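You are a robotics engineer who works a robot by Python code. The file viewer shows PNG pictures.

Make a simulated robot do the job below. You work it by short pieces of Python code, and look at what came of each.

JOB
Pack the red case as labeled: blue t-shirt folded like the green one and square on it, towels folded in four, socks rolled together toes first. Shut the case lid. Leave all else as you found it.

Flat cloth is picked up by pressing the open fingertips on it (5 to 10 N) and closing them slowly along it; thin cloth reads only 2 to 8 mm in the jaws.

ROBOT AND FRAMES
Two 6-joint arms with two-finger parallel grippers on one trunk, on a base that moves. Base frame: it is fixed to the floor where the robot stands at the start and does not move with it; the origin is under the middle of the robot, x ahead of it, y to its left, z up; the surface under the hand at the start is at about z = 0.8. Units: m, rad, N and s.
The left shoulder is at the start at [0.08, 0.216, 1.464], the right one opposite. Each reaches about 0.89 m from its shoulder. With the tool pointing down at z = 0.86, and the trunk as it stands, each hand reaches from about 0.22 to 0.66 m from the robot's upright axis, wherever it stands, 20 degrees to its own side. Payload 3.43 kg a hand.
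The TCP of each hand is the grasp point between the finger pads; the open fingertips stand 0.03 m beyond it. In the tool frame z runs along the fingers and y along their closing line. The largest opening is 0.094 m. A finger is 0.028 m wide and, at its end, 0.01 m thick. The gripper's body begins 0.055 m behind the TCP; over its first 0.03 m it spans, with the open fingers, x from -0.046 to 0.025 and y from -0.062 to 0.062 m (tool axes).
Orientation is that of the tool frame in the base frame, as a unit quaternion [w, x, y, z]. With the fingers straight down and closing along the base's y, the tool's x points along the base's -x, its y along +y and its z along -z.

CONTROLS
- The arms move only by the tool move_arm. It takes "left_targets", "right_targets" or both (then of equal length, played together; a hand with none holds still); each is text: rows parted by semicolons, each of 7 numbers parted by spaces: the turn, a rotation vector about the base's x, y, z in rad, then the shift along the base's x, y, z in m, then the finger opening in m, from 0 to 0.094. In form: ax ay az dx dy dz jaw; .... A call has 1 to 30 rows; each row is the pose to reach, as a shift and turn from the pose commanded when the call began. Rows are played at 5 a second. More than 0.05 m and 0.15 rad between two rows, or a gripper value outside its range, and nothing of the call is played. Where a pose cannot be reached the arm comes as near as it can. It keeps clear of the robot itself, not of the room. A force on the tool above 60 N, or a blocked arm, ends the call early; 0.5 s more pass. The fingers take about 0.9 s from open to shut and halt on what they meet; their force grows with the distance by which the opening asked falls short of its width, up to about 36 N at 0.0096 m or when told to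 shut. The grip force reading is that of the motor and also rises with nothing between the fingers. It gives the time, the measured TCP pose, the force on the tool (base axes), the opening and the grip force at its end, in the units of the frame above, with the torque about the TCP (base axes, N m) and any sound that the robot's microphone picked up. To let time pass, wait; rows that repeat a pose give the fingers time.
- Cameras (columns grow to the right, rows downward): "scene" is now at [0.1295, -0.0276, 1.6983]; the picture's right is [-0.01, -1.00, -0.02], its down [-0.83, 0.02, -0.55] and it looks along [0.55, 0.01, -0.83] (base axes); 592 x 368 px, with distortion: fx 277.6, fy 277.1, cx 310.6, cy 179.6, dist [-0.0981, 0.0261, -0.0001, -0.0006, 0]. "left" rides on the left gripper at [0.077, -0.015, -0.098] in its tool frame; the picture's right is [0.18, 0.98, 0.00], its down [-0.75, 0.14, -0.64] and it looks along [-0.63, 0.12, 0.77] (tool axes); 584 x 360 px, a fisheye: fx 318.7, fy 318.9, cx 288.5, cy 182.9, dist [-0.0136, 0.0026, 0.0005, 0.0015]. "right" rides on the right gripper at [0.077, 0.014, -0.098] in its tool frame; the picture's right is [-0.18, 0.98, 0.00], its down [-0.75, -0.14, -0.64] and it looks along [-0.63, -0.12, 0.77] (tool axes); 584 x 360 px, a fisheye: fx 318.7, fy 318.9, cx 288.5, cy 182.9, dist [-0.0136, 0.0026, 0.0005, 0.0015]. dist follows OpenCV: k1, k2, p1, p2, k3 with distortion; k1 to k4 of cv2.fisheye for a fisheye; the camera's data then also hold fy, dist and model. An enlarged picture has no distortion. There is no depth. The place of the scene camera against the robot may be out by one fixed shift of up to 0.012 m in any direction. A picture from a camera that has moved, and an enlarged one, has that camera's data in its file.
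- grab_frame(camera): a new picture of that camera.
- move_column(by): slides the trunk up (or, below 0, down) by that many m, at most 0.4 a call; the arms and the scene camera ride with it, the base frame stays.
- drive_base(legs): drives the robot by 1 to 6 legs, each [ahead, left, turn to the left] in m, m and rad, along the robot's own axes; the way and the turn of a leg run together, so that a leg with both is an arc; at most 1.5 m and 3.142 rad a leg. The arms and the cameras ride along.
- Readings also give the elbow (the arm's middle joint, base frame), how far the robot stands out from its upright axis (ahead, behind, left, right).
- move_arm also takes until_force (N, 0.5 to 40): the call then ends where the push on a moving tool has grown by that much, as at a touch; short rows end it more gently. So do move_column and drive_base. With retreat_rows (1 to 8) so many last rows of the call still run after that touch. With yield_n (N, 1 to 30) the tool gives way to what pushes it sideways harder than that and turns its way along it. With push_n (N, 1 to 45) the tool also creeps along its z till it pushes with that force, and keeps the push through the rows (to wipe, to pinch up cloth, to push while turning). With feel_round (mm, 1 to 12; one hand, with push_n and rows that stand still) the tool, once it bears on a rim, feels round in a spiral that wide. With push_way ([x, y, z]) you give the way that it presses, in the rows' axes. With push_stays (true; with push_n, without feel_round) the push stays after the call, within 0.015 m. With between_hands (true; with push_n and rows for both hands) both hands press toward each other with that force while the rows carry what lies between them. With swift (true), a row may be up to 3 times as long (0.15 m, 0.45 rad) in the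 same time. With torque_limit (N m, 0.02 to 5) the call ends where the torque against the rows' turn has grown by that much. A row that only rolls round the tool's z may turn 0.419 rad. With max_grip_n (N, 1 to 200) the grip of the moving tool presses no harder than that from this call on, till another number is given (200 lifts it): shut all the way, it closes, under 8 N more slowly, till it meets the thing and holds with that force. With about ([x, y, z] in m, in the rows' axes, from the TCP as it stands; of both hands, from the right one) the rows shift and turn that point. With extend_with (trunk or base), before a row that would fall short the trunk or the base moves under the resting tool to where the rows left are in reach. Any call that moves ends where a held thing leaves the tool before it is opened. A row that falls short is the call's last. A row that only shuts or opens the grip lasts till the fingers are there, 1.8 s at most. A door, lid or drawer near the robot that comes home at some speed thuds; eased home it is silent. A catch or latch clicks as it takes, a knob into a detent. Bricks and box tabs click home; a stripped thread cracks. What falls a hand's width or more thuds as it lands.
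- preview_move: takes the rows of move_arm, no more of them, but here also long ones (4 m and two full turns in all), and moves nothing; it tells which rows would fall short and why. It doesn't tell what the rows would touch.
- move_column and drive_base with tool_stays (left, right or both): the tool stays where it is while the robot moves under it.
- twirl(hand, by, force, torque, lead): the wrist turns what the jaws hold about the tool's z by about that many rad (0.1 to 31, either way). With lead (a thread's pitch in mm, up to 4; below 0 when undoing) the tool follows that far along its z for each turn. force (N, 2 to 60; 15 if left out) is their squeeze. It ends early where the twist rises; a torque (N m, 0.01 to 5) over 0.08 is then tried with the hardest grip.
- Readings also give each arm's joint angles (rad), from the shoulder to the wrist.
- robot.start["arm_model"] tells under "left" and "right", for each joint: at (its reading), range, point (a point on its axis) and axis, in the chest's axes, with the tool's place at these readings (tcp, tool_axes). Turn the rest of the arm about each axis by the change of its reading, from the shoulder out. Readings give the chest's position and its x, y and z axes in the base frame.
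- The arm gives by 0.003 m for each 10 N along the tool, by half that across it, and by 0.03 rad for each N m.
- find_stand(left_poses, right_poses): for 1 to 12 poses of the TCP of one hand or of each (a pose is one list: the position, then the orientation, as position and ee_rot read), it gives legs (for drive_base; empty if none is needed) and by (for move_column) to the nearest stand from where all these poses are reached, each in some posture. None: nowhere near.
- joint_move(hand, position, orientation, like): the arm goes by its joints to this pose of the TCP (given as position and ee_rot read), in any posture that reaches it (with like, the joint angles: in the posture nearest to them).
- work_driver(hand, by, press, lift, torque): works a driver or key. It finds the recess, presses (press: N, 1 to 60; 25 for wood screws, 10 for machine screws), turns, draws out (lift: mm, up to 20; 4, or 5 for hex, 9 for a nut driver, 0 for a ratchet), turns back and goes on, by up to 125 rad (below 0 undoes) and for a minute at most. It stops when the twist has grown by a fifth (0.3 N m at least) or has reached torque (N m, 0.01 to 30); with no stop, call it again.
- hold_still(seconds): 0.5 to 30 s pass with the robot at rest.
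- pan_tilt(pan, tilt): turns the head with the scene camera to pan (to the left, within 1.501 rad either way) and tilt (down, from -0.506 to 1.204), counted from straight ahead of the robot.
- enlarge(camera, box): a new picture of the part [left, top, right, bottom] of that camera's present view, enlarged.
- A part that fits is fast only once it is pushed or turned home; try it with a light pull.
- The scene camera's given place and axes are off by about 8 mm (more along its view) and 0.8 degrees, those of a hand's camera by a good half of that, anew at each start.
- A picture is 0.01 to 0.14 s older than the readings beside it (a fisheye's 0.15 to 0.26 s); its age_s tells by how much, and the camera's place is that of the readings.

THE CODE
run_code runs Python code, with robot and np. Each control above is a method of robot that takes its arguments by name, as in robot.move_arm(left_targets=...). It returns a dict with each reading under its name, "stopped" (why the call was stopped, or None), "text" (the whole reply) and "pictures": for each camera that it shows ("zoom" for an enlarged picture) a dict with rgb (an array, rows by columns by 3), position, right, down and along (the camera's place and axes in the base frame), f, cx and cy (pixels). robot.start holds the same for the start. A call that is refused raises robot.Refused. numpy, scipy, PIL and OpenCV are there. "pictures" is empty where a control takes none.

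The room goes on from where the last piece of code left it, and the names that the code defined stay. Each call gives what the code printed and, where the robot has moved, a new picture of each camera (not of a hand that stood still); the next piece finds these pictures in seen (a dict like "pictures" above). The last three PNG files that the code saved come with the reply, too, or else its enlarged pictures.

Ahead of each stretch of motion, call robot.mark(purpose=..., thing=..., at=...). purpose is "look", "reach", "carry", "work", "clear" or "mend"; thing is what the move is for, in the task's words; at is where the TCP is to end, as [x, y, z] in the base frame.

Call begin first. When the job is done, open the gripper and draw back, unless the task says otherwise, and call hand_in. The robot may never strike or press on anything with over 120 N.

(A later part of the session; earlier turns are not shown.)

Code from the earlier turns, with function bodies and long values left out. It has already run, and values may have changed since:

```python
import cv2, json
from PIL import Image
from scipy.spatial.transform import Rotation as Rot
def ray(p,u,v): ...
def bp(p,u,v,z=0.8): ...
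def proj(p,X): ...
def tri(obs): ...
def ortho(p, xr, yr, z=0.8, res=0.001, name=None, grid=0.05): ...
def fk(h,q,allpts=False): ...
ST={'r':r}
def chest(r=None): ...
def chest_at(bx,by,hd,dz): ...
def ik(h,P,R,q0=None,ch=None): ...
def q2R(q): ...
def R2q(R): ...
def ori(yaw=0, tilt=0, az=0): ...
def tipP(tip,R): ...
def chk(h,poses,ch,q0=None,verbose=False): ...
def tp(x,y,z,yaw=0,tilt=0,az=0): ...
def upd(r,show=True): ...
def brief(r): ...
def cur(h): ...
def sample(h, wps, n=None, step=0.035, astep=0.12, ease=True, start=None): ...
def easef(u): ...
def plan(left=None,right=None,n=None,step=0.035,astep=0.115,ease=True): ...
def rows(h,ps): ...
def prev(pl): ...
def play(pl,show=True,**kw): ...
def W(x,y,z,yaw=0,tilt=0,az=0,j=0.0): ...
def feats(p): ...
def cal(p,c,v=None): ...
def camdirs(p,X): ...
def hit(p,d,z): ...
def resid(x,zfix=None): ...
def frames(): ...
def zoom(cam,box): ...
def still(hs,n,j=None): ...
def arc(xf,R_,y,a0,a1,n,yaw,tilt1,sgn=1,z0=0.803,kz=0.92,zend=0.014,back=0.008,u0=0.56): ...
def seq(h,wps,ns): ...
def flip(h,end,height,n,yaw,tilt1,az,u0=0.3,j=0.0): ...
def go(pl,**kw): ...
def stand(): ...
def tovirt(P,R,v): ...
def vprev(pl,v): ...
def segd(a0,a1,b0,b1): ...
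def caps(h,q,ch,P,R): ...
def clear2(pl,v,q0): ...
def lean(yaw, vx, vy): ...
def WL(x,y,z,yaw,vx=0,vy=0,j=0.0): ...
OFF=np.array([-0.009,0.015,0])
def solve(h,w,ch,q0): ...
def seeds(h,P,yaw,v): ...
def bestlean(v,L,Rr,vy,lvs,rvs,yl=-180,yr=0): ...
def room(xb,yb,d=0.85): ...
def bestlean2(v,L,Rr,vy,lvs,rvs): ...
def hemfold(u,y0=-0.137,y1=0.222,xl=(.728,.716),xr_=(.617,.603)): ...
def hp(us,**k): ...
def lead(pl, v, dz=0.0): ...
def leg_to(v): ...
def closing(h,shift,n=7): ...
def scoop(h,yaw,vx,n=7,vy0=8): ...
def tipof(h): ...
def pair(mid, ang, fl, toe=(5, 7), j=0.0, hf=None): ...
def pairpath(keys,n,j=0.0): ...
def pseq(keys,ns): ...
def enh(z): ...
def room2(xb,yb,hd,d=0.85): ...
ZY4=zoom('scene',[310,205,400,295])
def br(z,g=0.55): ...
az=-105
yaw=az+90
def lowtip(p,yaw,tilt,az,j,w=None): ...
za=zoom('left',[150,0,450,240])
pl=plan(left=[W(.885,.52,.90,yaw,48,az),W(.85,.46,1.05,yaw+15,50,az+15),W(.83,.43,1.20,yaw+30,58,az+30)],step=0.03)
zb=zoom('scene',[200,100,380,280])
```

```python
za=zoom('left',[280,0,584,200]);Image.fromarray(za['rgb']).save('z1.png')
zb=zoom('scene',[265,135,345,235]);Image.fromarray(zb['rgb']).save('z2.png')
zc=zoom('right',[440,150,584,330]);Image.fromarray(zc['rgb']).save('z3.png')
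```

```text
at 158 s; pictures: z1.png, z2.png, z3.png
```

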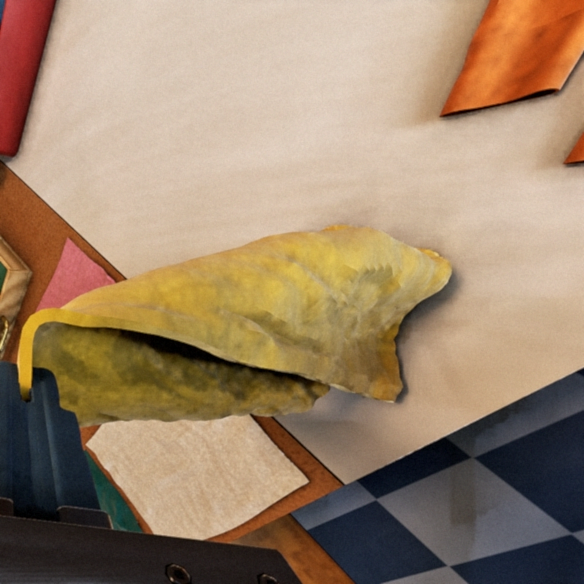

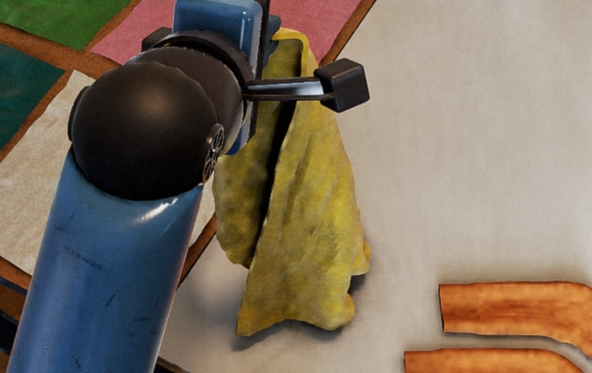

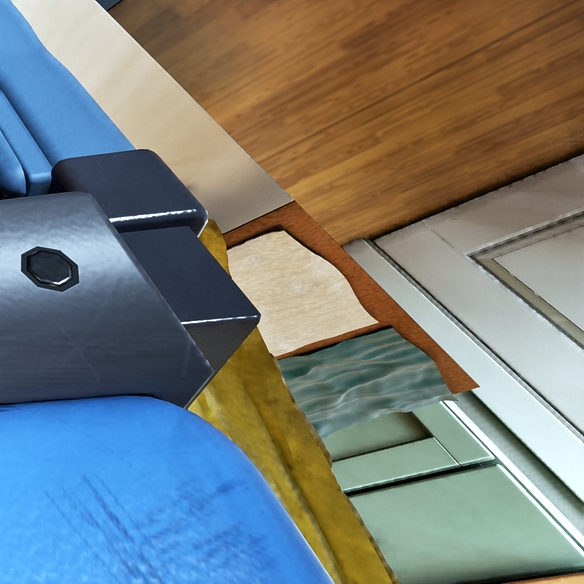

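```python
print('C2',tri([(za,398,402),(zb,238,335),(zc,212,220)]))
print('C2',tri([(za,398,402),(zb,238,335)]))
print('C3?',tri([(za,329,389),(zb,248,268)]))
print('lobe',tri([(za,450,268),(zb,335,330)]))
print('lobe2',tri([(za,340,226),(zb,368,268)]))
```

```text
C2 (array([0.8363, 0.5049, 0.8355]), [0.0028367761012271495, 0.0022184658085724904, 0.003338060883160993])
C2 (array([0.8351, 0.5075, 0.8398]), [0.0016854493624427346, 0.0016854493624426739])
C3? (array([0.8393, 0.4736, 0.914 ]), [0.001406635014361047, 0.0014066350143611603])
lobe (array([0.7574, 0.4446, 0.8172]), [0.00532660178451049, 0.005326601784510592])
lobe2 (array([0.7715, 0.3437, 0.7778]), [0.0047730920585955915, 0.004773092058595606])
at 158 s; pictures: none, as the robot has not moved
```

```python
def rel(f,l,z,yaw=0,tilt=0,az=0,j=0.0):
    s=stand();c,n=np.cos(s[2]),np.sin(s[2]);hd=np.degrees(s[2])
    return W(s[0]+c*f-n*l,s[1]+n*f+c*l,z,yaw+hd,tilt,az+hd,j)
robot.mark(purpose='carry',thing='yellow towel',at=[0.6,0.1,1.38])
pl=plan(left=[rel(.58,.05,1.30,50,66,-12),rel(.56,.08,1.385,0,68,-10)],right=[rel(.36,-.30,1.02,0,30,0,.07)])
r=go(pl,show=False)
r=upd(robot.drive_base(legs=[[-0.0+leg_to((0.08,0.90,np.radians(-45)))[0],leg_to((0.08,0.90,np.radians(-45)))[1],leg_to((0.08,0.90,np.radians(-45)))[2]]]),False);print(stand(),r['stopped'])
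r=upd(robot.drive_base(legs=[leg_to((0.04,0.03,0.0))]));print(stand())
r=upd(robot.hold_still(seconds=1.0),False)
F=frames()
```

```text
[ 0.109   0.9271 -0.828   0.0322] stopped in leg 1: the robot was blocked (trunk on the other arm, right, 1.15 m up); the commanded pose is now the measured one
t=169.2 stop=stopped in leg 1: the robot was blocked (trunk on the other arm, right, 1.15 m up); the commanded pose is now the measured one
 l p=[0.5332 0.5531 1.3841] tip=[0.5488 0.5302 1.3726] F=[2.5, -0.9, -1.9] w=0.0030 g=36.1 q=[-0.33  0.35  0.    2.47 -0.13 -1.65  0.23]
 r p=[0.1321 0.409  1.038 ] tip=[0.1424 0.399  1.0117] F=[-1.8, -0.6, 0.7] w=0.0707 g=0.1 q=[ 0.43 -0.4   0.    2.3   0.21 -1.44 -0.45]
  > the right forearm leant on something, up to 66 N
  > hardest press of base, trunk or arm so far: 71 N
  > stops so far: 2
  > stopped in leg 1: the robot was blocked (trunk on the other arm, right, 1.15 m up); the commanded pose is now the measured one
[ 0.0881  0.8803 -0.781   0.0335]
at 172 s; hardest press of base, trunk or arm so far: 71 N; pictures: scene, right, left
```

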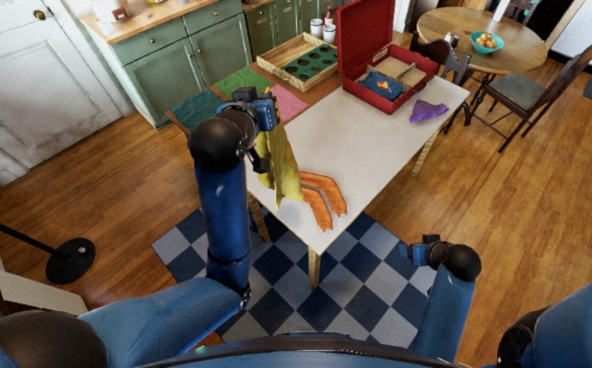

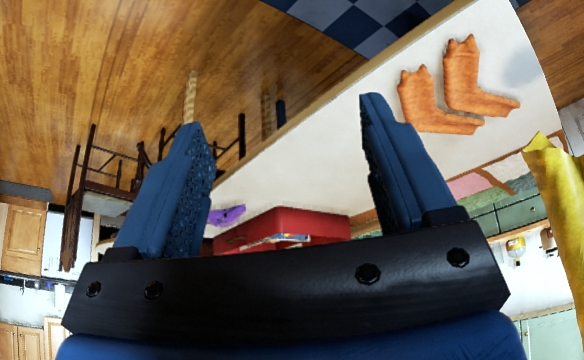

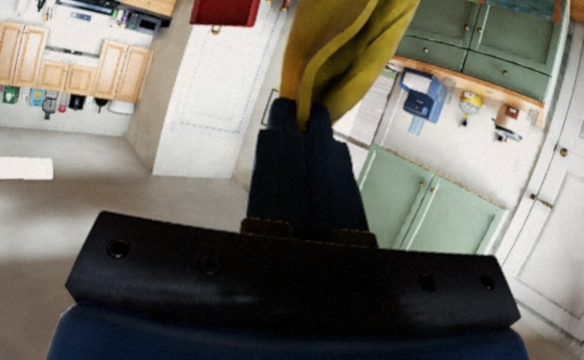

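```python
print(r['right_elbow'],r['stands out'])
robot.mark(purpose='mend',thing='right elbow clear of the trunk',at=list(map(float,rel(.52,-.20,1.05,0,30,0)[0])))
r=go(plan(right=[rel(.52,-.20,1.05,0,30,0,.07)]))
def drive(v,**kw):
    r=upd(robot.drive_base(legs=[leg_to(v)],**kw));print('stand',stand())
    if r['stopped']: raise RuntimeError(r['stopped'])
    return r
```

```text
[-0.046, 0.772, 1.147] [0.58, 0.38, 0.34, 0.37]
t=175.3 stop=None
 l p=[0.5337 0.5545 1.3842] tip=[0.5493 0.5316 1.3727] F=[1.8, -1.2, -0.8] w=0.0030 g=36.0 q=[-0.33  0.35  0.    2.47 -0.13 -1.65  0.23]
 r p=[0.3061 0.3832 1.0762] tip=[0.3167 0.3727 1.0502] F=[-2.1, -1.5, 0.2] w=0.0707 g=0.0 q=[-0.06 -0.03  0.    2.09 -0.03 -1.54  0.04]
  > right joints allow a turn about the tool's z of: [2.967, -2.967]
  > the right forearm leant on something, up to 6 N
  > hardest press of base, trunk or arm so far: 71 N
  > stops so far: 2
at 176 s; hardest press of base, trunk or arm so far: 71 N; pictures: scene, right
```

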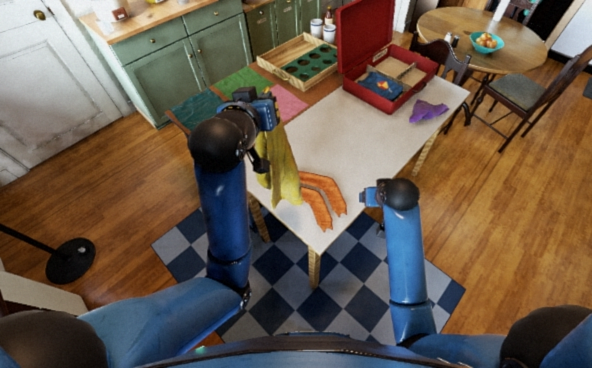

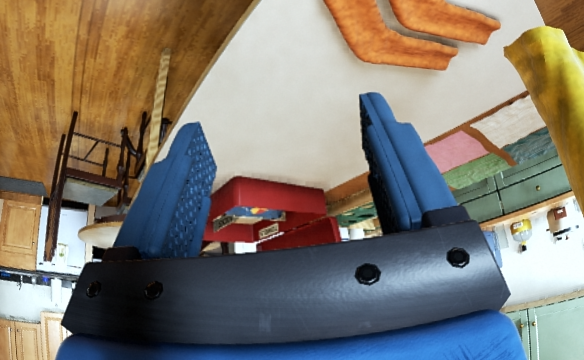

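```python
def elbowcheck(pl):
    ch=chest();s=stand();c,n=np.cos(s[2]),np.sin(s[2]);off=np.array([c*OFF[0]-n*OFF[1],n*OFF[0]+c*OFF[1],0]);bad=[]
    for h,ps in pl.items():
        q=np.array(ST['r'][h+'_joint angles'],float)
        for i,(P,R,j) in enumerate(ps):
            q,e,m=ik(h,P+off,R,q,ch)
            el=ch[1]@fk(h,q,True)[2][3]+ch[0];d=el[:2]-s[:2];f,l=c*d[0]+n*d[1],-n*d[0]+c*d[1]
            if e<0.01 and np.hypot(max(f-0.04,0),l)<0.195: bad.append((h,i,round(f,3),round(l,3)))
    return bad
_go=go
def go(pl,**kw):
    bad=elbowcheck(pl)
    if bad: print('ELBOW near trunk',bad[:6]);raise RuntimeError('elbow')
    r=_go(pl,**kw)
    if r['stopped'] and 'until_force' not in kw: raise RuntimeError(r['stopped'])
    return r
robot.mark(purpose='carry',thing='yellow towel',at=[0.6,0.1,1.38])
r=drive((0.04,0.03,0.0))
F=frames()
zb=zoom('scene',[210,90,370,280]);Image.fromarray(zb['rgb']).save('z2.png')
```

```text
t=181.6 stop=None
 l p=[0.596  0.1227 1.3836] tip=[0.6233 0.1178 1.3721] F=[2.8, 1.8, -3.1] w=0.0030 g=35.9 q=[-0.31  0.35  0.    2.49 -0.11 -1.66  0.22]
 r p=[ 0.5578 -0.1596  1.0757] tip=[ 0.5727 -0.1596  1.0497] F=[0.1, -1.8, 0.7] w=0.0707 g=0.1 q=[-0.08 -0.03  0.    2.1  -0.05 -1.55  0.07]
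  > hardest press of base, trunk or arm so far: 71 N
  > stops so far: 2
  > cut short: leg 1
stand [0.0487 0.0313 0.006  0.0327]
at 184 s; hardest press of base, trunk or arm so far: 71 N; pictures: scene, right, left, z2.png
```

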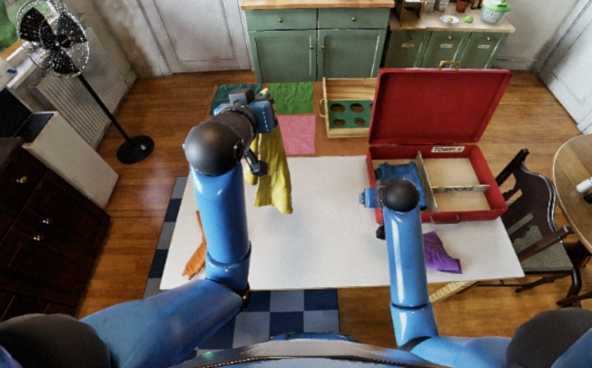

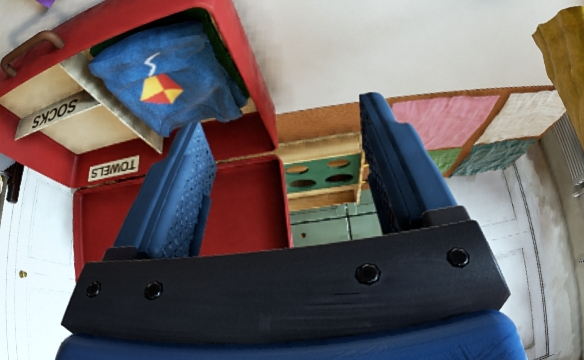

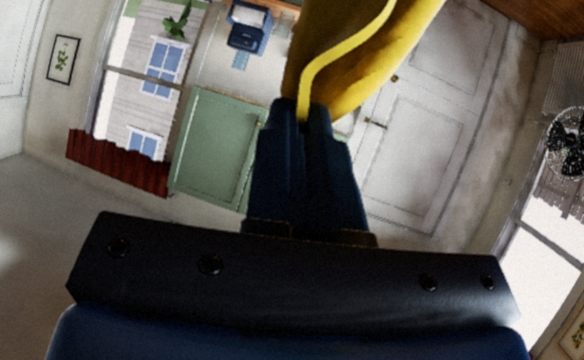

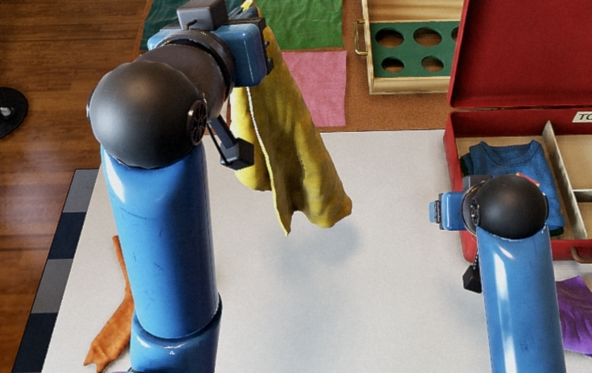

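```python
zb=zoom('scene',[240,150,310,225]);Image.fromarray(zb['rgb']).save('z2.png')
zc=zoom('right',[490,0,584,150]);Image.fromarray(zc['rgb']).save('z3.png')
```

```text
at 189 s; hardest press of base, trunk or arm so far: 71 N; pictures: z2.png, z3.png
```

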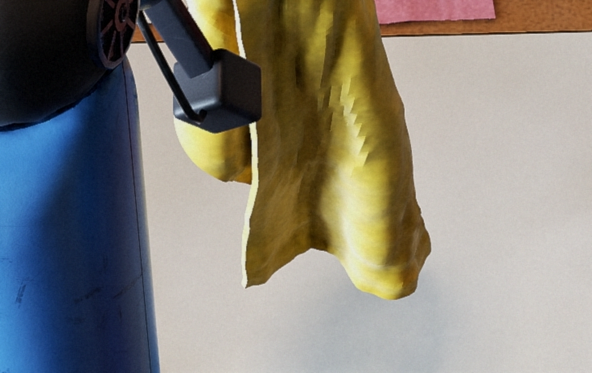

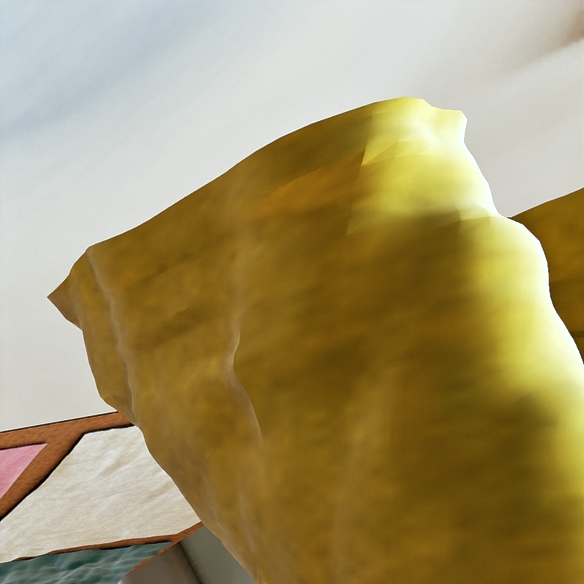

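```python
robot.mark(purpose='reach',thing='yellow towel, second corner',at=[0.66,0.02,1.02])
pl=plan(left=[W(.73,.03,1.39,-10,68,20)],right=[W(.57,-.06,.985,12,78,12,.08)])
r=go(pl)
r=upd(robot.hold_still(seconds=1.5),False)
F=frames()
zb=zoom('scene',[240,110,380,250]);Image.fromarray(zb['rgb']).save('z2.png')
```

```text
t=193.5 stop=None
 l p=[0.6994 0.0206 1.4021] tip=[0.7256 0.03   1.3908] F=[1.8, -0.8, -2.0] w=0.0030 g=36.3 q=[-0.64  0.7   0.    1.81 -0.88 -1.56 -0.  ]
 r p=[ 0.5377 -0.0668  0.9922] tip=[ 0.5664 -0.0607  0.9861] F=[0.3, -1.8, -0.1] w=0.0799 g=0.1 q=[-0.36 -0.32  0.    1.66 -1.71 -0.16  1.74]
  > left joints allow a turn about the tool's z of: [2.967, -2.967]
  > right joints allow a turn about the tool's z of: [1.396, -4.712]
  > hardest press of base, trunk or arm so far: 71 N
  > stops so far: 2
at 198 s; hardest press of base, trunk or arm so far: 71 N; pictures: scene, right, left, z2.png
```

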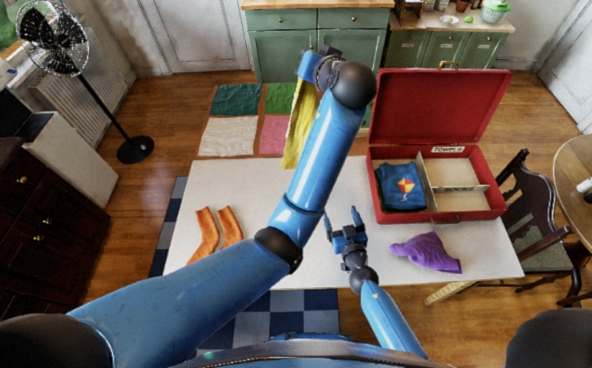

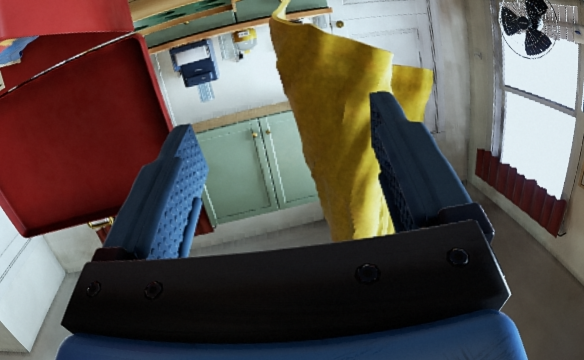

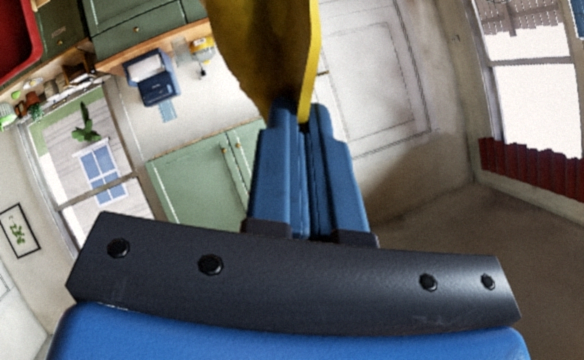

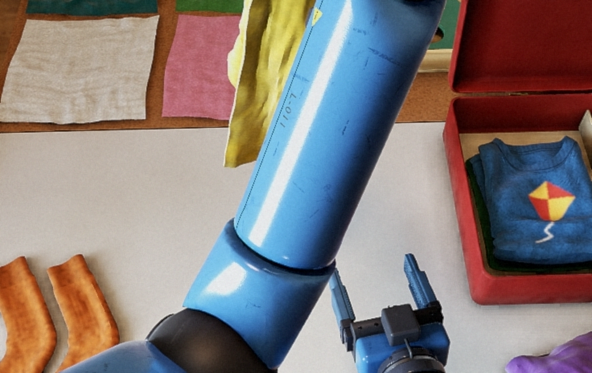

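```python
zc=zoom('right',[260,0,460,150]);Image.fromarray(zc['rgb']).save('z3.png')
zd=zoom('scene',[270,130,320,180]);Image.fromarray(zd['rgb']).save('z1.png')
print('C2',tri([(zb,224,167),(F['right'],433,69)]))
for u,v in [(394,65)]:
    d=ray(F['right'],u,v);o=F['right']['position']
    for t in (0.25,0.3,0.35,0.4): print(o+d*t,proj(zb,o+d*t))
```

```text
C2 (array([0.7056, 0.1164, 0.9992]), [0.00029446265701273306, 0.0002944626570127507])
[0.6459 0.0403 0.979 ] [[284.4876 214.4924]]
[0.69   0.0626 0.9871] [[266.9256 181.9319]]
[0.734  0.0848 0.9951] [[250.0576 150.6579]]
[0.778  0.1071 1.0031] [[233.8432 120.5957]]
at 200 s; hardest press of base, trunk or arm so far: 71 N; pictures: z3.png, z1.png
```

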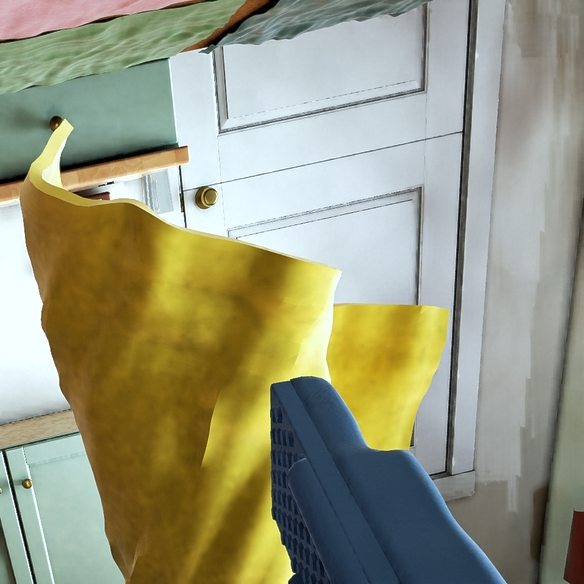

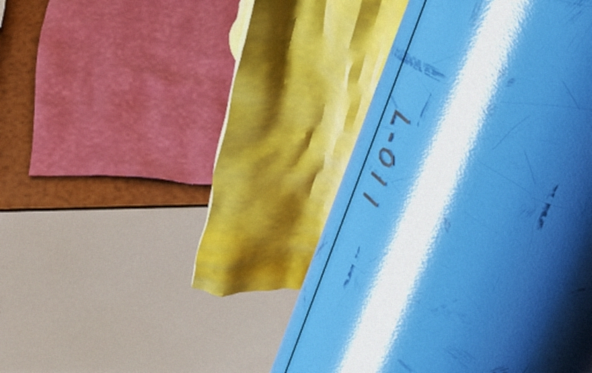

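```python
C2=np.array([0.7056,0.1164,0.9992]);Lt=tipof('left');dC=C2-Lt;print(dC)
def ptest(sh,azr,tl,al=20):
    L=Lt+np.array(sh);c=L+dC;d=np.array([np.cos(np.radians(azr)),np.sin(np.radians(azr)),0])
    g=c+np.array([0,-0.028,0.018])
    pl={'left':[W(*L,-30+al,68,al)]*3,'right':[W(.50,0.0,c[2]+0.0,-20,tl,-20,.07),W(*(g-0.07*d),azr,tl,azr,.07),W(*g,azr,tl,azr,.07)]}
    q=robot.preview_move(**{h+'_targets':rows(h,ps) for h,ps in pl.items()});return q['text'][:200],elbowcheck(pl)
for sh in [(-0.08,-0.14,0.05),(-0.05,-0.18,0.08),(-0.10,-0.20,0.06),(-0.03,-0.22,0.08)]:
    for azr,tl in [(-60,85),(-55,75)]:
        print(sh,azr,tl,ptest(sh,azr,tl))
```

```text
[-0.0204  0.0864 -0.3913]
(-0.08, -0.14, 0.05) -60 85 ("right hand would fall short: row 1, 2, 3 (row 1: the arm would meet the robot's body; short by 0.003 m and 0.017 rad; another posture of the arm reaches the last pose; with extend_with the robot looks", [('right', 1, np.float64(0.225), np.float64(-0.028))])
(-0.08, -0.14, 0.05) -55 75 ('every row is in reach', [('right', 1, np.float64(0.193), np.float64(-0.065)), ('right', 2, np.float64(0.2), np.float64(-0.092))])
(-0.05, -0.18, 0.08) -60 85 ("left hand would fall short: row 1, 2, 3 (row 1: the arm would meet the robot's body; short by 0.006 m and 0.0 rad; no clear posture reaches the last pose from here; it does with the base -0.071 m ahea", [('right', 1, np.float64(0.223), np.float64(-0.06))])
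(-0.05, -0.18, 0.08) -55 75 ("left hand would fall short: row 1, 2, 3 (row 1: the arm would meet the robot's body; short by 0.006 m and 0.0 rad; no clear posture reaches the last pose from here; it does with the base -0.071 m ahea", [('right', 1, np.float64(0.197), np.float64(-0.087))])
(-0.1, -0.2, 0.06) -60 85 ("left hand would fall short: row 1, 2, 3 (row 1: the arm would meet the robot's body; short by 0.061 m and 0.0 rad; no clear posture reaches the last pose from here; it does with the base -0.1 m ahead ", [('right', 1, np.float64(0.181), np.float64(-0.092)), ('right', 2, np.float64(0.183), np.float64(-0.119))])
(-0.1, -0.2, 0.06) -55 75 ("left hand would fall short: row 1, 2, 3 (row 1: the arm would meet the robot's body; short by 0.061 m and 0.0 rad; no clear posture reaches the last pose from here; it does with the base -0.1 m ahead ", [('right', 1, np.float64(0.157), np.float64(-0.117)), ('right', 2, np.float64(0.163), np.float64(-0.136))])
(-0.03, -0.22, 0.08) -60 85 ("left hand would fall short: row 1, 2, 3 (row 1: the arm would meet the robot's body; short by 0.018 m and 0.0 rad; no clear posture reaches the last pose from here; it does with the base -0.071 m ahea", [])
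(-0.03, -0.22, 0.08) -55 75 ("left hand would fall short: row 1, 2, 3 (row 1: the arm would meet the robot's body; short by 0.018 m and 0.0 rad; no clear posture reaches the last pose from here; it does with the base -0.071 m ahea", [('right', 1, np.float64(0.198), np.float64(-0.105))])
at 200 s; hardest press of base, trunk or arm so far: 71 N; pictures: scene
```

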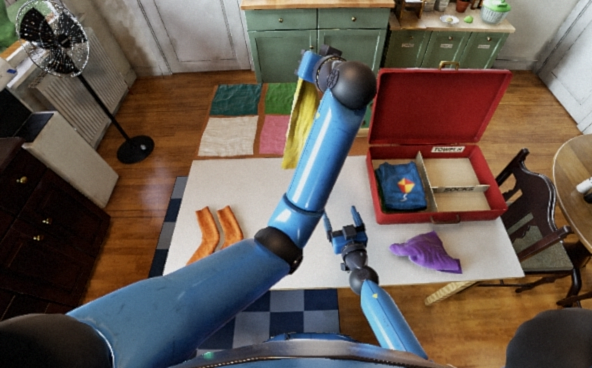

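```python
pl=plan(left=[W(.70,-.07,1.43,47,66,25)],right=[W(.53,-.03,1.02,-8,72,-8,.07)],n=10)
print(elbowcheck(pl))
r=_go(pl)
r=upd(robot.hold_still(seconds=2),False)
F=frames()
zb=zoom('scene',[250,110,400,260]);Image.fromarray(zb['rgb']).save('z2.png')
```

```text
[]
t=203.2 stop=None
 l p=[ 0.6752 -0.0818  1.4425] tip=[ 0.7001 -0.0702  1.4303] F=[2.3, 2.0, -0.9] w=0.0030 g=35.3 q=[-0.83  0.92  0.    1.51 -1.06 -1.7   1.06]
 r p=[ 0.5017 -0.0254  1.0299] tip=[ 0.53   -0.0293  1.0206] F=[0.2, -1.9, -0.7] w=0.0710 g=0.1 q=[-0.83 -0.26  0.    1.81 -1.22 -0.99  1.39]
  > left joints allow a turn about the tool's z of: [4.014, -1.92]
  > right joints allow a turn about the tool's z of: [1.571, -4.363]
  > hardest press of base, trunk or arm so far: 71 N
  > stops so far: 2
at 208 s; hardest press of base, trunk or arm so far: 71 N; pictures: scene, right, left, z2.png
```

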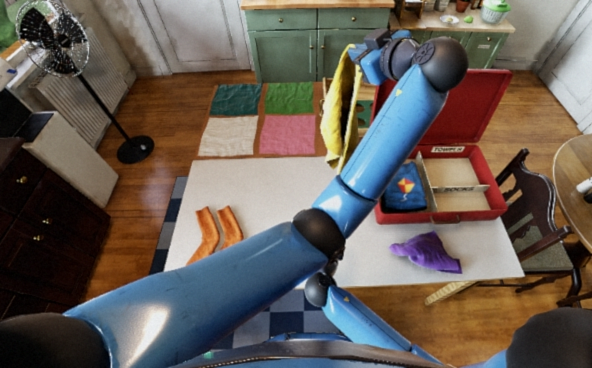

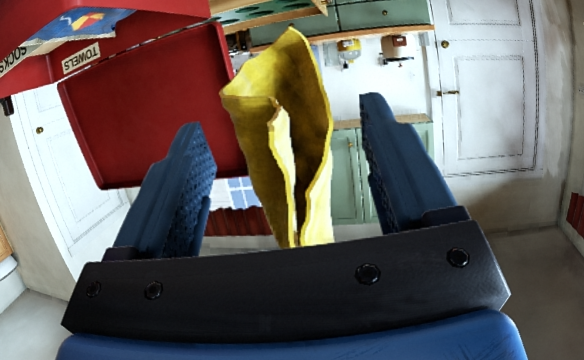

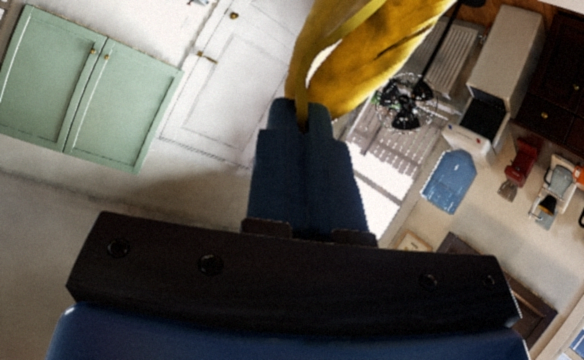

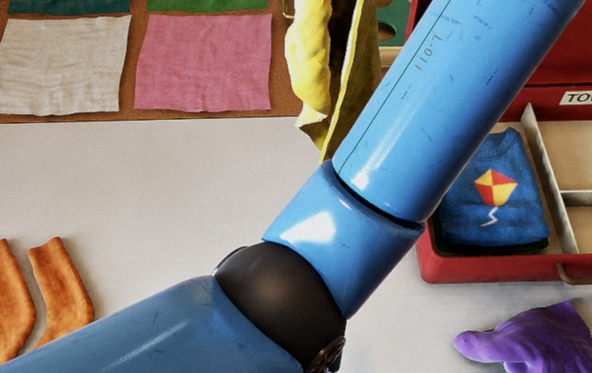

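```python
zc=zoom('right',[200,15,370,245]);Image.fromarray(zc['rgb']).save('z3.png')
zd=zoom('scene',[305,120,365,185]);Image.fromarray(zd['rgb']).save('z1.png')
```

```text
at 210 s; hardest press of base, trunk or arm so far: 71 N; pictures: z3.png, z1.png
```

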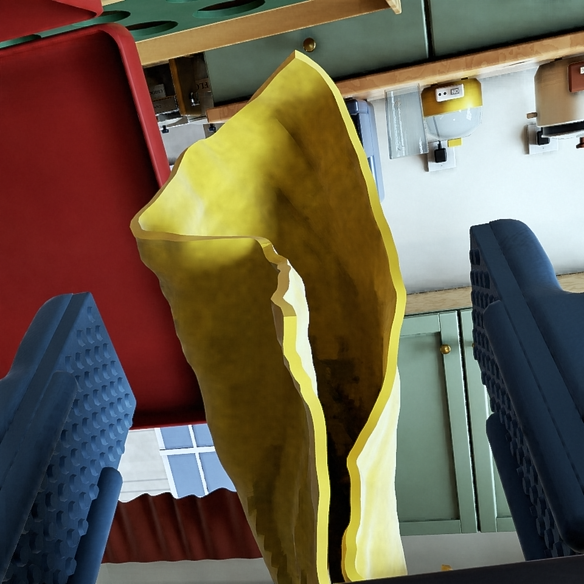

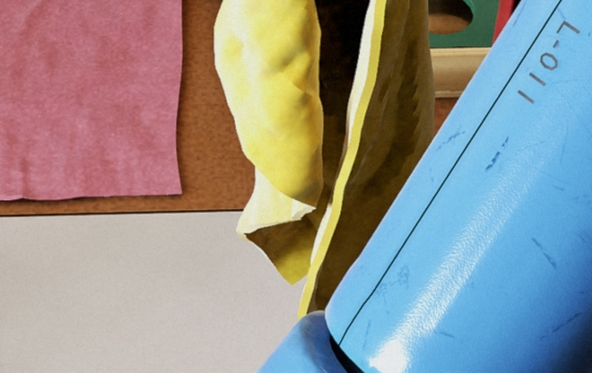

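```python
def plane_hit(p,uv,q,a,b):
    n=np.cross(ray(q,*a),ray(q,*b));d=ray(p,*uv);o=p['position'];t=np.dot(q['position']-o,n)/np.dot(d,n);return o+d*t,t
def epi(p,uv,q,poly):
    o=p['position'];d=ray(p,*uv);ts=np.linspace(0.08,0.7,600);X=o+ts[:,None]*d;U=proj(q,X)
    poly=np.array(poly,float);S=np.concatenate([np.linspace(poly[i],poly[i+1],40) for i in range(len(poly)-1)])
    D=np.sqrt(((U[:,None]-S[None])**2).sum(2));i,j=np.unravel_index(D.argmin(),D.shape);return X[i],round(float(D.min()),1),np.round(S[j])
edge=[(270,410),(301,315),(318,262),(335,215),(350,150),(370,60),(380,0)]
for uv in [(290,318),(292,350),(312,400),(322,470),(322,560)]: print(uv,epi(zc,uv,zd,edge))
print('C4',tri([(zc,298,55),(zd,293,283)]))
print('C3',tri([(zc,352,458),(zd,316,207)]))
print(tipof('left'),zc['position'])
```

```text
(290, 318) (array([ 0.7132, -0.0755,  1.0622]), 0.2, array([333., 220.]))
(292, 350) (array([ 0.7433, -0.0853,  1.0858]), 0.6, array([350., 150.]))
(312, 400) (array([ 0.6448, -0.055 ,  1.0794]), 0.2, array([305., 301.]))
(322, 470) (array([ 0.623 , -0.0505,  1.099 ]), 0.3, array([301., 314.]))
(322, 560) (array([ 0.635 , -0.0603,  1.145 ]), 0.3, array([327., 238.]))
C4 (array([ 0.7527, -0.0609,  0.9518]), [0.001063751479526362, 0.001063751479526409])
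C3 (array([ 0.6763, -0.0547,  1.1196]), [0.005020341571072872, 0.005020341571072892])
[ 0.7002 -0.0701  1.4302] [0.389  0.0086 0.9888]
at 210 s; hardest press of base, trunk or arm so far: 71 N; pictures: none, as the robot has not moved
```

```python
o=zc['position'];d=ray(zc,290,318)
for t in (0.2,0.22,0.24,0.26,0.28): X=o+d*t;print(X,np.linalg.norm(X-tipof('left')))
zc0=zc
pl=plan(right=[W(.575,-.035,1.055,-14,80,-14,.055)],n=4)
print(elbowcheck(pl));r=_go(pl)
zc=zoom('right',[200,0,380,230]);Image.fromarray(zc['rgb']).save('z3.png')
```

```text
[ 0.5781 -0.0404  1.0316] 0.41791313515918377
[ 0.597  -0.0453  1.0359] 0.4083257796936946
[ 0.6159 -0.0502  1.0402] 0.3995103205004209
[ 0.6349 -0.0552  1.0445] 0.39151890121708616
[ 0.6538 -0.0601  1.0488] 0.3844029186077024
[]
t=210.8 stop=None
 l p=[ 0.6755 -0.0815  1.4423] tip=[ 0.7004 -0.07    1.4301] F=[1.2, 1.0, -0.7] w=0.0030 g=35.6 q=[-0.83  0.92  0.    1.51 -1.06 -1.7   1.06]
 r p=[ 0.5456 -0.028   1.0601] tip=[ 0.5743 -0.0351  1.0548] F=[-0.1, -1.6, -0.3] w=0.0548 g=0.1 q=[-0.77 -0.15  0.    1.71 -1.38 -1.02  1.46]
  > right joints allow a turn about the tool's z of: [1.571, -4.363]
  > hardest press of base, trunk or arm so far: 71 N
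  > stops so far: 2
at 212 s; hardest press of base, trunk or arm so far: 71 N; pictures: scene, right, z3.png
```

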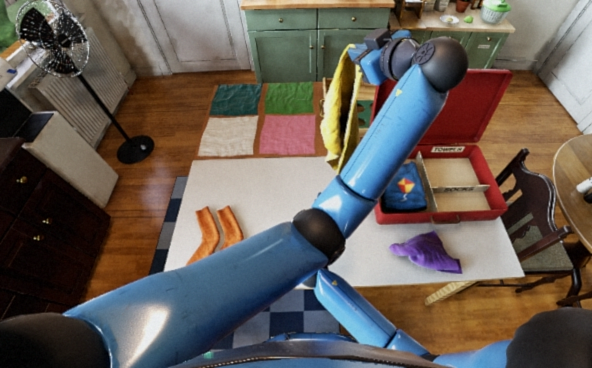

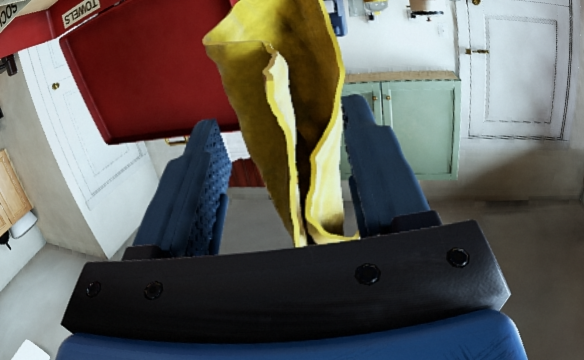

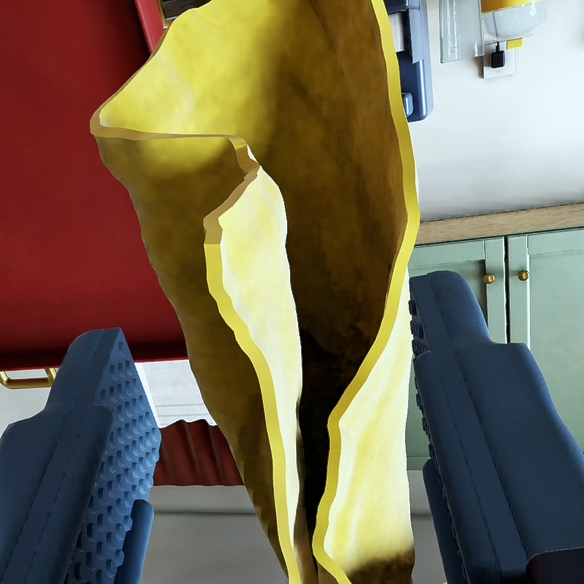

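```python
print('C2',tri([(zc0,290,317),(zc,212,243)]))
print('bend1',tri([(zc0,285,267),(zc,253,168)]))
print('bend2',tri([(zc0,262,239),(zc,236,139)]))
print('lobe',tri([(zc0,135,230),(zc,95,125)]))
print('C3 kink',tri([(zc0,352,460),(zc,333,422)]))
print('kink',tri([(zc0,400,298),(zc,413,222)]))
```

```text
C2 (array([ 0.5576, -0.0351,  1.0272]), [0.00040449479153297776, 0.00040449479153260897])
bend1 (array([ 0.6357, -0.0536,  1.0263]), [0.0005242217620666001, 0.0005242217620668965])
bend2 (array([ 0.6747, -0.071 ,  1.0209]), [0.00021376228763860254, 0.00021376228763833423])
lobe (array([ 0.7056, -0.137 ,  1.0109]), [0.0006910723367743156, 0.0006910723367744427])
C3 kink (array([ 0.6213, -0.0386,  1.095 ]), [0.00014717491973039877, 0.00014717491973051053])
kink (array([ 0.7129, -0.0239,  1.0603]), [0.0007886751364544635, 0.0007886751364545384])
at 212 s; hardest press of base, trunk or arm so far: 71 N; pictures: none, as the robot has not moved
```

```python
print(zc0['f'],zc['f'],zc0['position'],zc['position'],zc['age_s'])
zc2=zoom('right',[200,0,380,230])
print('again',tri([(zc0,290,317),(zc2,212,243)]))
zd2=zoom('scene',[305,120,365,185])
Image.fromarray(np.vstack([zd['rgb'],zd2['rgb']])).save('z1.png');Image.fromarray(zc2['rgb']).save('z2.png')
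a=cv2.resize(zc0['rgb'][280:360,250:330],None,fx=6,fy=6,interpolation=cv2.INTER_CUBIC);b=cv2.resize(zc2['rgb'][200:280,175:255],None,fx=6,fy=6,interpolation=cv2.INTER_CUBIC)
Image.fromarray(np.hstack([a,b])).save('z3.png')
P,R=cur('right');print(proj(zc2,[P+0.03*R[:,2],P+0.03*R[:,2]+0.014*R[:,0],P+0.03*R[:,2]+0.014*R[:,0]+0.0274*R[:,1],P+0.03*R[:,2]+0.014*R[:,0]-0.0274*R[:,1]]))
```

```text
725.4 707.3 [0.389  0.0086 0.9888] [0.4436 0.0154 1.0042] 0.187
again (array([ 0.5582, -0.0353,  1.0272]), [0.00031789074781082973, 0.00031789074781083044])
[[271.1921 356.0697]
 [256.7201 294.6026]
 [397.5096 269.8748]
 [122.6899 318.1432]]
at 213 s; hardest press of base, trunk or arm so far: 71 N; pictures: z1.png, z2.png, z3.png
```

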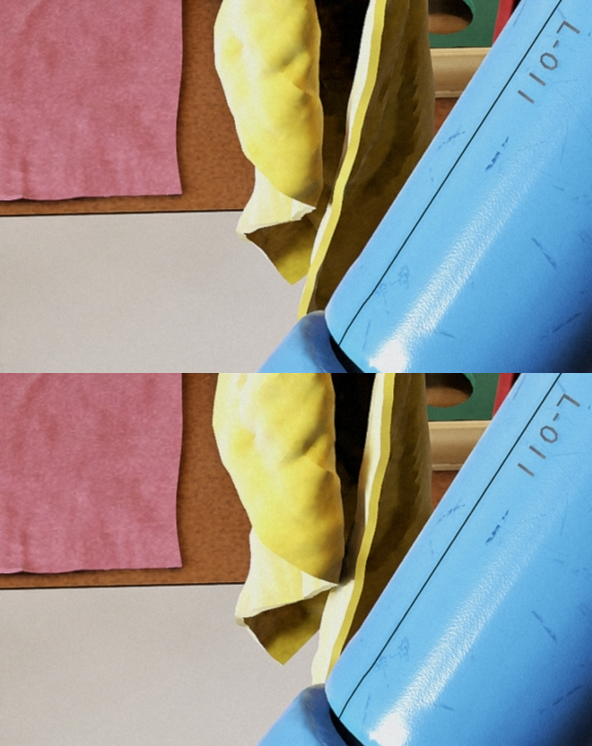

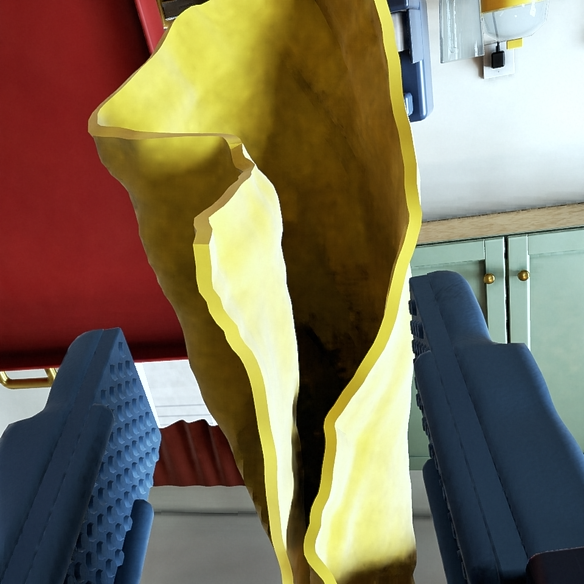

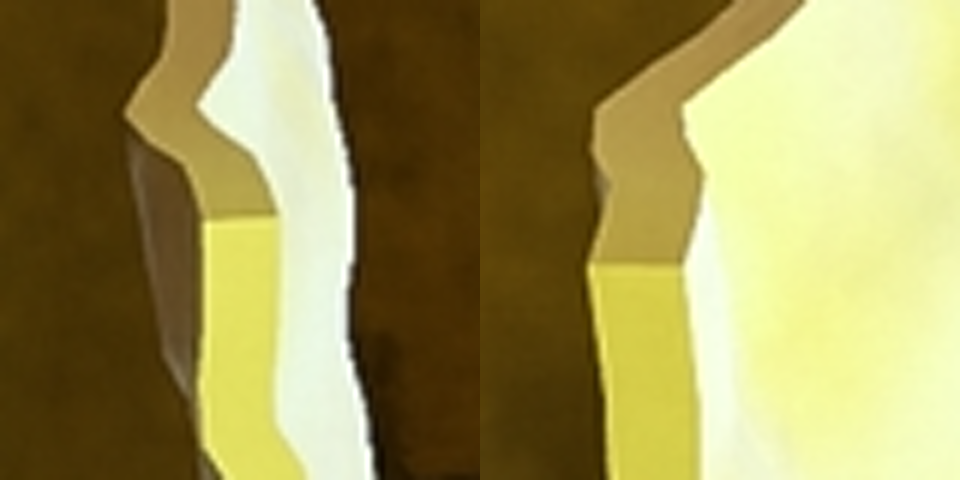

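```python
def atdepth(p,u,v,dep): d=ray(p,u,v);return p['position']+d*dep/np.dot(d,p['along'])
C2=atdepth(zc2,203,244,707.3*0.004/15.5);print(C2,np.linalg.norm(C2-tipof('left')))
dv=np.array([np.cos(np.radians(-14)),np.sin(np.radians(-14)),0])
g=C2+0.022*dv+[0,0,0.016]
pl=plan(right=[W(*g,-14,86,-14,.05)],n=5)
print(elbowcheck(pl));r=_go(pl)
zc=zoom('right',[200,30,380,230]);Image.fromarray(zc['rgb']).save('z3.png');print(zc['f'])
```

```text
[ 0.6165 -0.0637  1.0394] 0.3996743603648061
[]
t=215.0 stop=None
 l p=[ 0.6753 -0.0817  1.4424] tip=[ 0.7002 -0.0701  1.4302] F=[0.9, 0.6, 0.1] w=0.0030 g=36.2 q=[-0.83  0.92  0.    1.51 -1.06 -1.7   1.06]
 r p=[ 0.6095 -0.0615  1.0574] tip=[ 0.6385 -0.0688  1.0552] F=[1.1, -1.8, -0.2] w=0.0488 g=0.0 q=[-0.56 -0.06  0.    1.55 -1.55 -0.81  1.61]
  > right joints allow a turn about the tool's z of: [1.396, -4.538]
  > hardest press of base, trunk or arm so far: 71 N
  > stops so far: 2
843.3
at 215 s; hardest press of base, trunk or arm so far: 71 N; pictures: scene, right, z3.png
```

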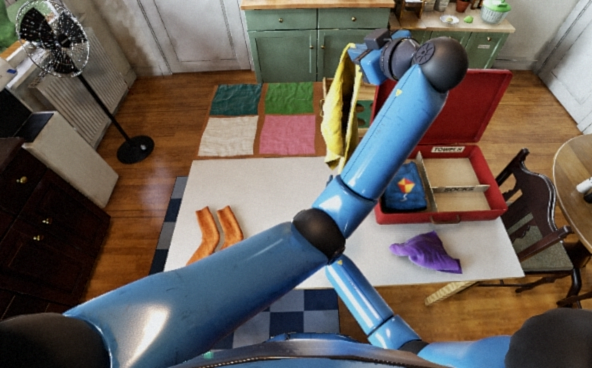

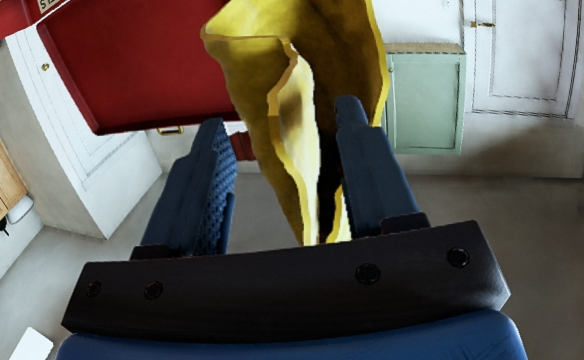

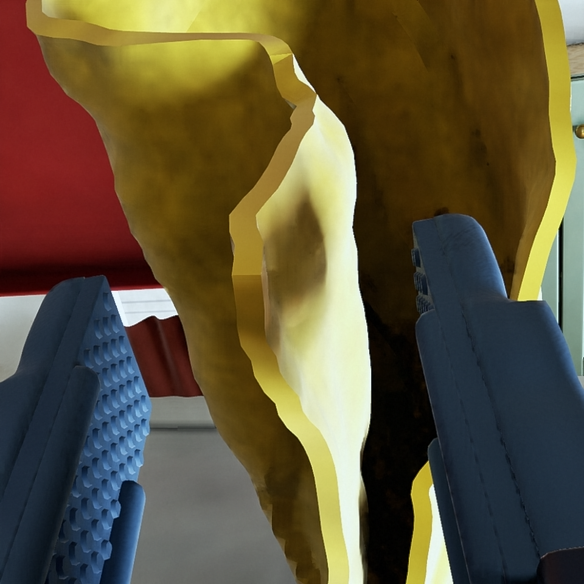

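```python
C2=atdepth(zc,247,275,843.3*0.004/28);P,R=cur('right');print(C2,R.T@(C2-P))
g=tipof('right')+0.007*dv+[0,0,-0.002]
pl={'right':seq('right',[W(*g,-14,86,-14,.04),W(*g,-14,86,-14,0.0),W(*g,-14,86,-14,0.0)],[1,3,2])}
r=_go(pl)
```

```text
[ 0.6186 -0.0625  1.0381] [0.0186 0.0012 0.0105]
t=217.2 stop=None
 l p=[ 0.6754 -0.0817  1.4424] tip=[ 0.7003 -0.0701  1.4302] F=[1.3, 0.5, -0.8] w=0.0030 g=36.1 q=[-0.83  0.92  0.    1.51 -1.06 -1.7   1.06]
 r p=[ 0.6163 -0.0635  1.0559] tip=[ 0.6453 -0.0707  1.0539] F=[0.5, -1.4, -0.3] w=0.0030 g=35.9 q=[-0.55 -0.05  0.    1.53 -1.57 -0.8   1.63]
  > right joints allow a turn about the tool's z of: [1.396, -4.538]
  > hardest press of base, trunk or arm so far: 71 N
  > stops so far: 2
at 218 s; hardest press of base, trunk or arm so far: 71 N; pictures: scene, right
```

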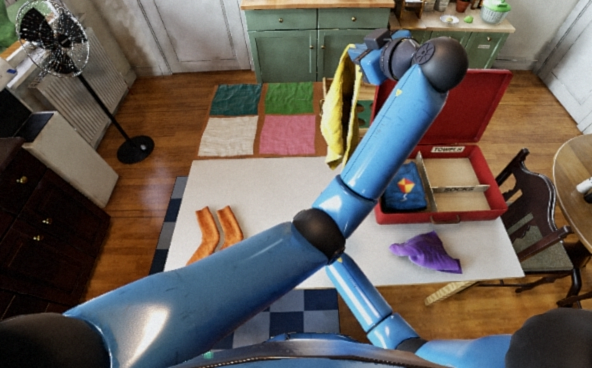

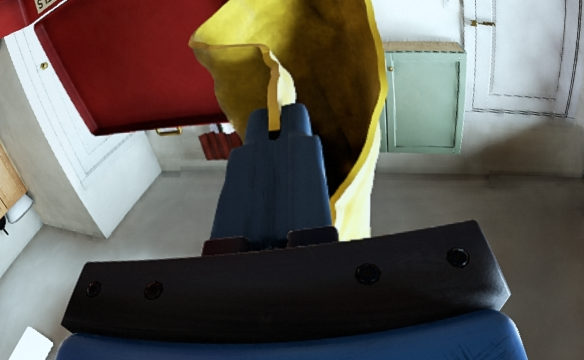

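```python
def WT(x,y,z,yaw,fl,toe,j=0.0):
    # toe: fingers lean toward +y (deg) in the cloth's plane; fl: that plane leans forward
    R=Rot.from_rotvec([0,-np.radians(fl),0]).as_matrix()@lean(yaw,0,toe);return (tipP([x,y,z],R),R,j)
robot.mark(purpose='work',thing='yellow towel: spread it',at=[0.56,0.03,1.2])
pl=plan(left=[W(.66,.12,1.36,62,62,-8),WT(.58,.215,1.19,90,48,-35)],right=[W(.62,-.125,1.11,30,60,-6),WT(.58,-.160,1.19,90,48,3)])
print(len(pl['left']),max(np.linalg.norm((a[0]+0.03*a[1][:,2])-(b[0]+0.03*b[1][:,2])) for a,b in zip(pl['left'],pl['right'])))
r=go(pl)
r=upd(robot.hold_still(seconds=1),False)
zb=zoom('scene',[200,110,440,290]);Image.fromarray(zb['rgb']).save('z2.png')
```

```text
17 0.375
t=222.7 stop=None
 l p=[0.5613 0.2327 1.2068] tip=[0.5795 0.2156 1.1903] F=[2.1, 2.2, -2.2] w=0.0030 g=35.9 q=[ 0.34  0.06  0.    2.22  0.85 -1.64  1.31]
 r p=[ 0.5574 -0.1615  1.21  ] tip=[ 0.5797 -0.1599  1.19  ] F=[-0.3, -1.7, -1.5] w=0.0030 g=36.3 q=[-0.06 -0.02  0.    2.43  0.   -1.57 -1.53]
  > left joints allow a turn about the tool's z of: [4.189, -1.571]
  > right joints allow a turn about the tool's z of: [4.538, -1.396]
  > hardest press of base, trunk or arm so far: 71 N
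  > stops so far: 2
at 224 s; hardest press of base, trunk or arm so far: 71 N; pictures: scene, right, left, z2.png
```

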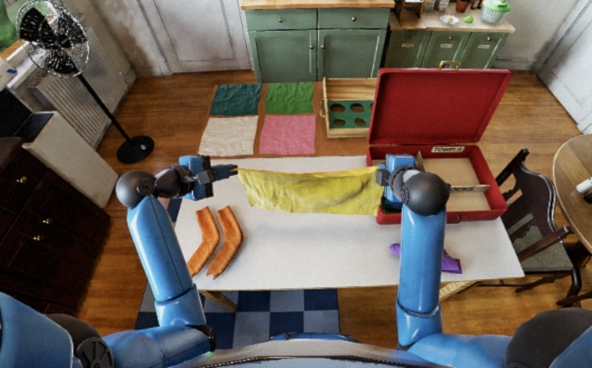

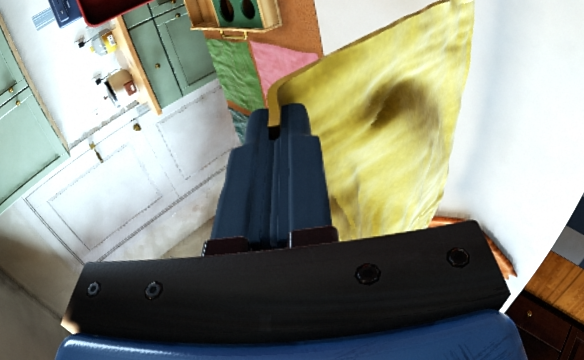

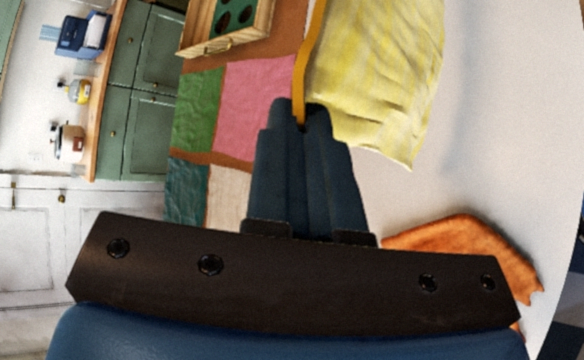

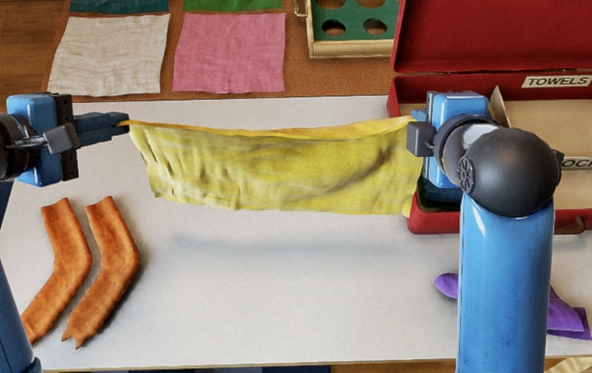

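```python
F=frames()
print('BL',tri([(zb,155,197),(F['left'],411,171)]))
print('BR',tri([(zb,409,215),(F['right'],472,0)]))
za=zoom('right',[380,0,500,100]);Image.fromarray(za['rgb']).save('z1.png')
```

```text
BL (array([0.6098, 0.2245, 0.9414]), [0.0008723306727214899, 0.0008723306727214865])
BR (array([ 0.5659, -0.1822,  0.964 ]), [0.004747919538264882, 0.0047479195382647095])
at 224 s; hardest press of base, trunk or arm so far: 71 N; pictures: z1.png
```

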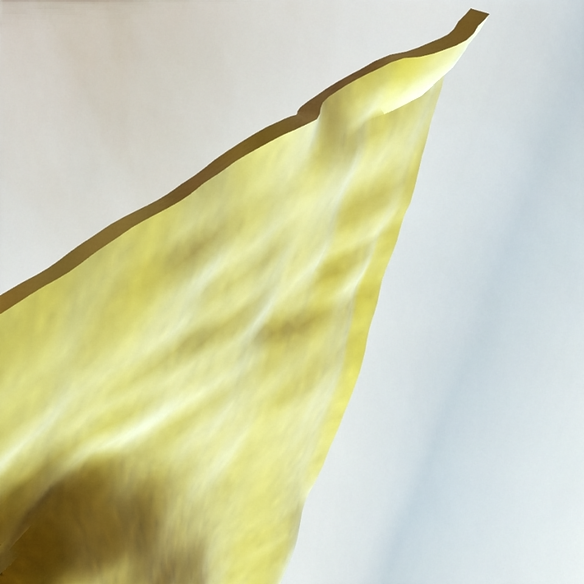

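```python
print('BR',tri([(zb,409,215),(za,481,11)]))
for z in (0.93,0.94,0.95): print(z,bp(zb,409,215,z),bp(zb,280,211,z),bp(zb,155,197,z),bp(za,481,11,z))
```

```text
BR (array([ 0.5712, -0.1893,  0.9424]), [0.0007454581621525198, 0.000745458162152383])
0.93 [ 0.5783 -0.1922  0.93  ] [0.5882 0.0179 0.93  ] [0.617 0.227 0.93 ] [ 0.5742 -0.1877  0.93  ]
0.94 [ 0.5732 -0.1897  0.94  ] [0.5829 0.0179 0.94  ] [0.6114 0.2245 0.94  ] [ 0.5712 -0.1893  0.94  ]
0.95 [ 0.5681 -0.1871  0.95  ] [0.5777 0.0179 0.95  ] [0.6058 0.2219 0.95  ] [ 0.5682 -0.1909  0.95  ]
at 224 s; hardest press of base, trunk or arm so far: 71 N; pictures: none, as the robot has not moved
```

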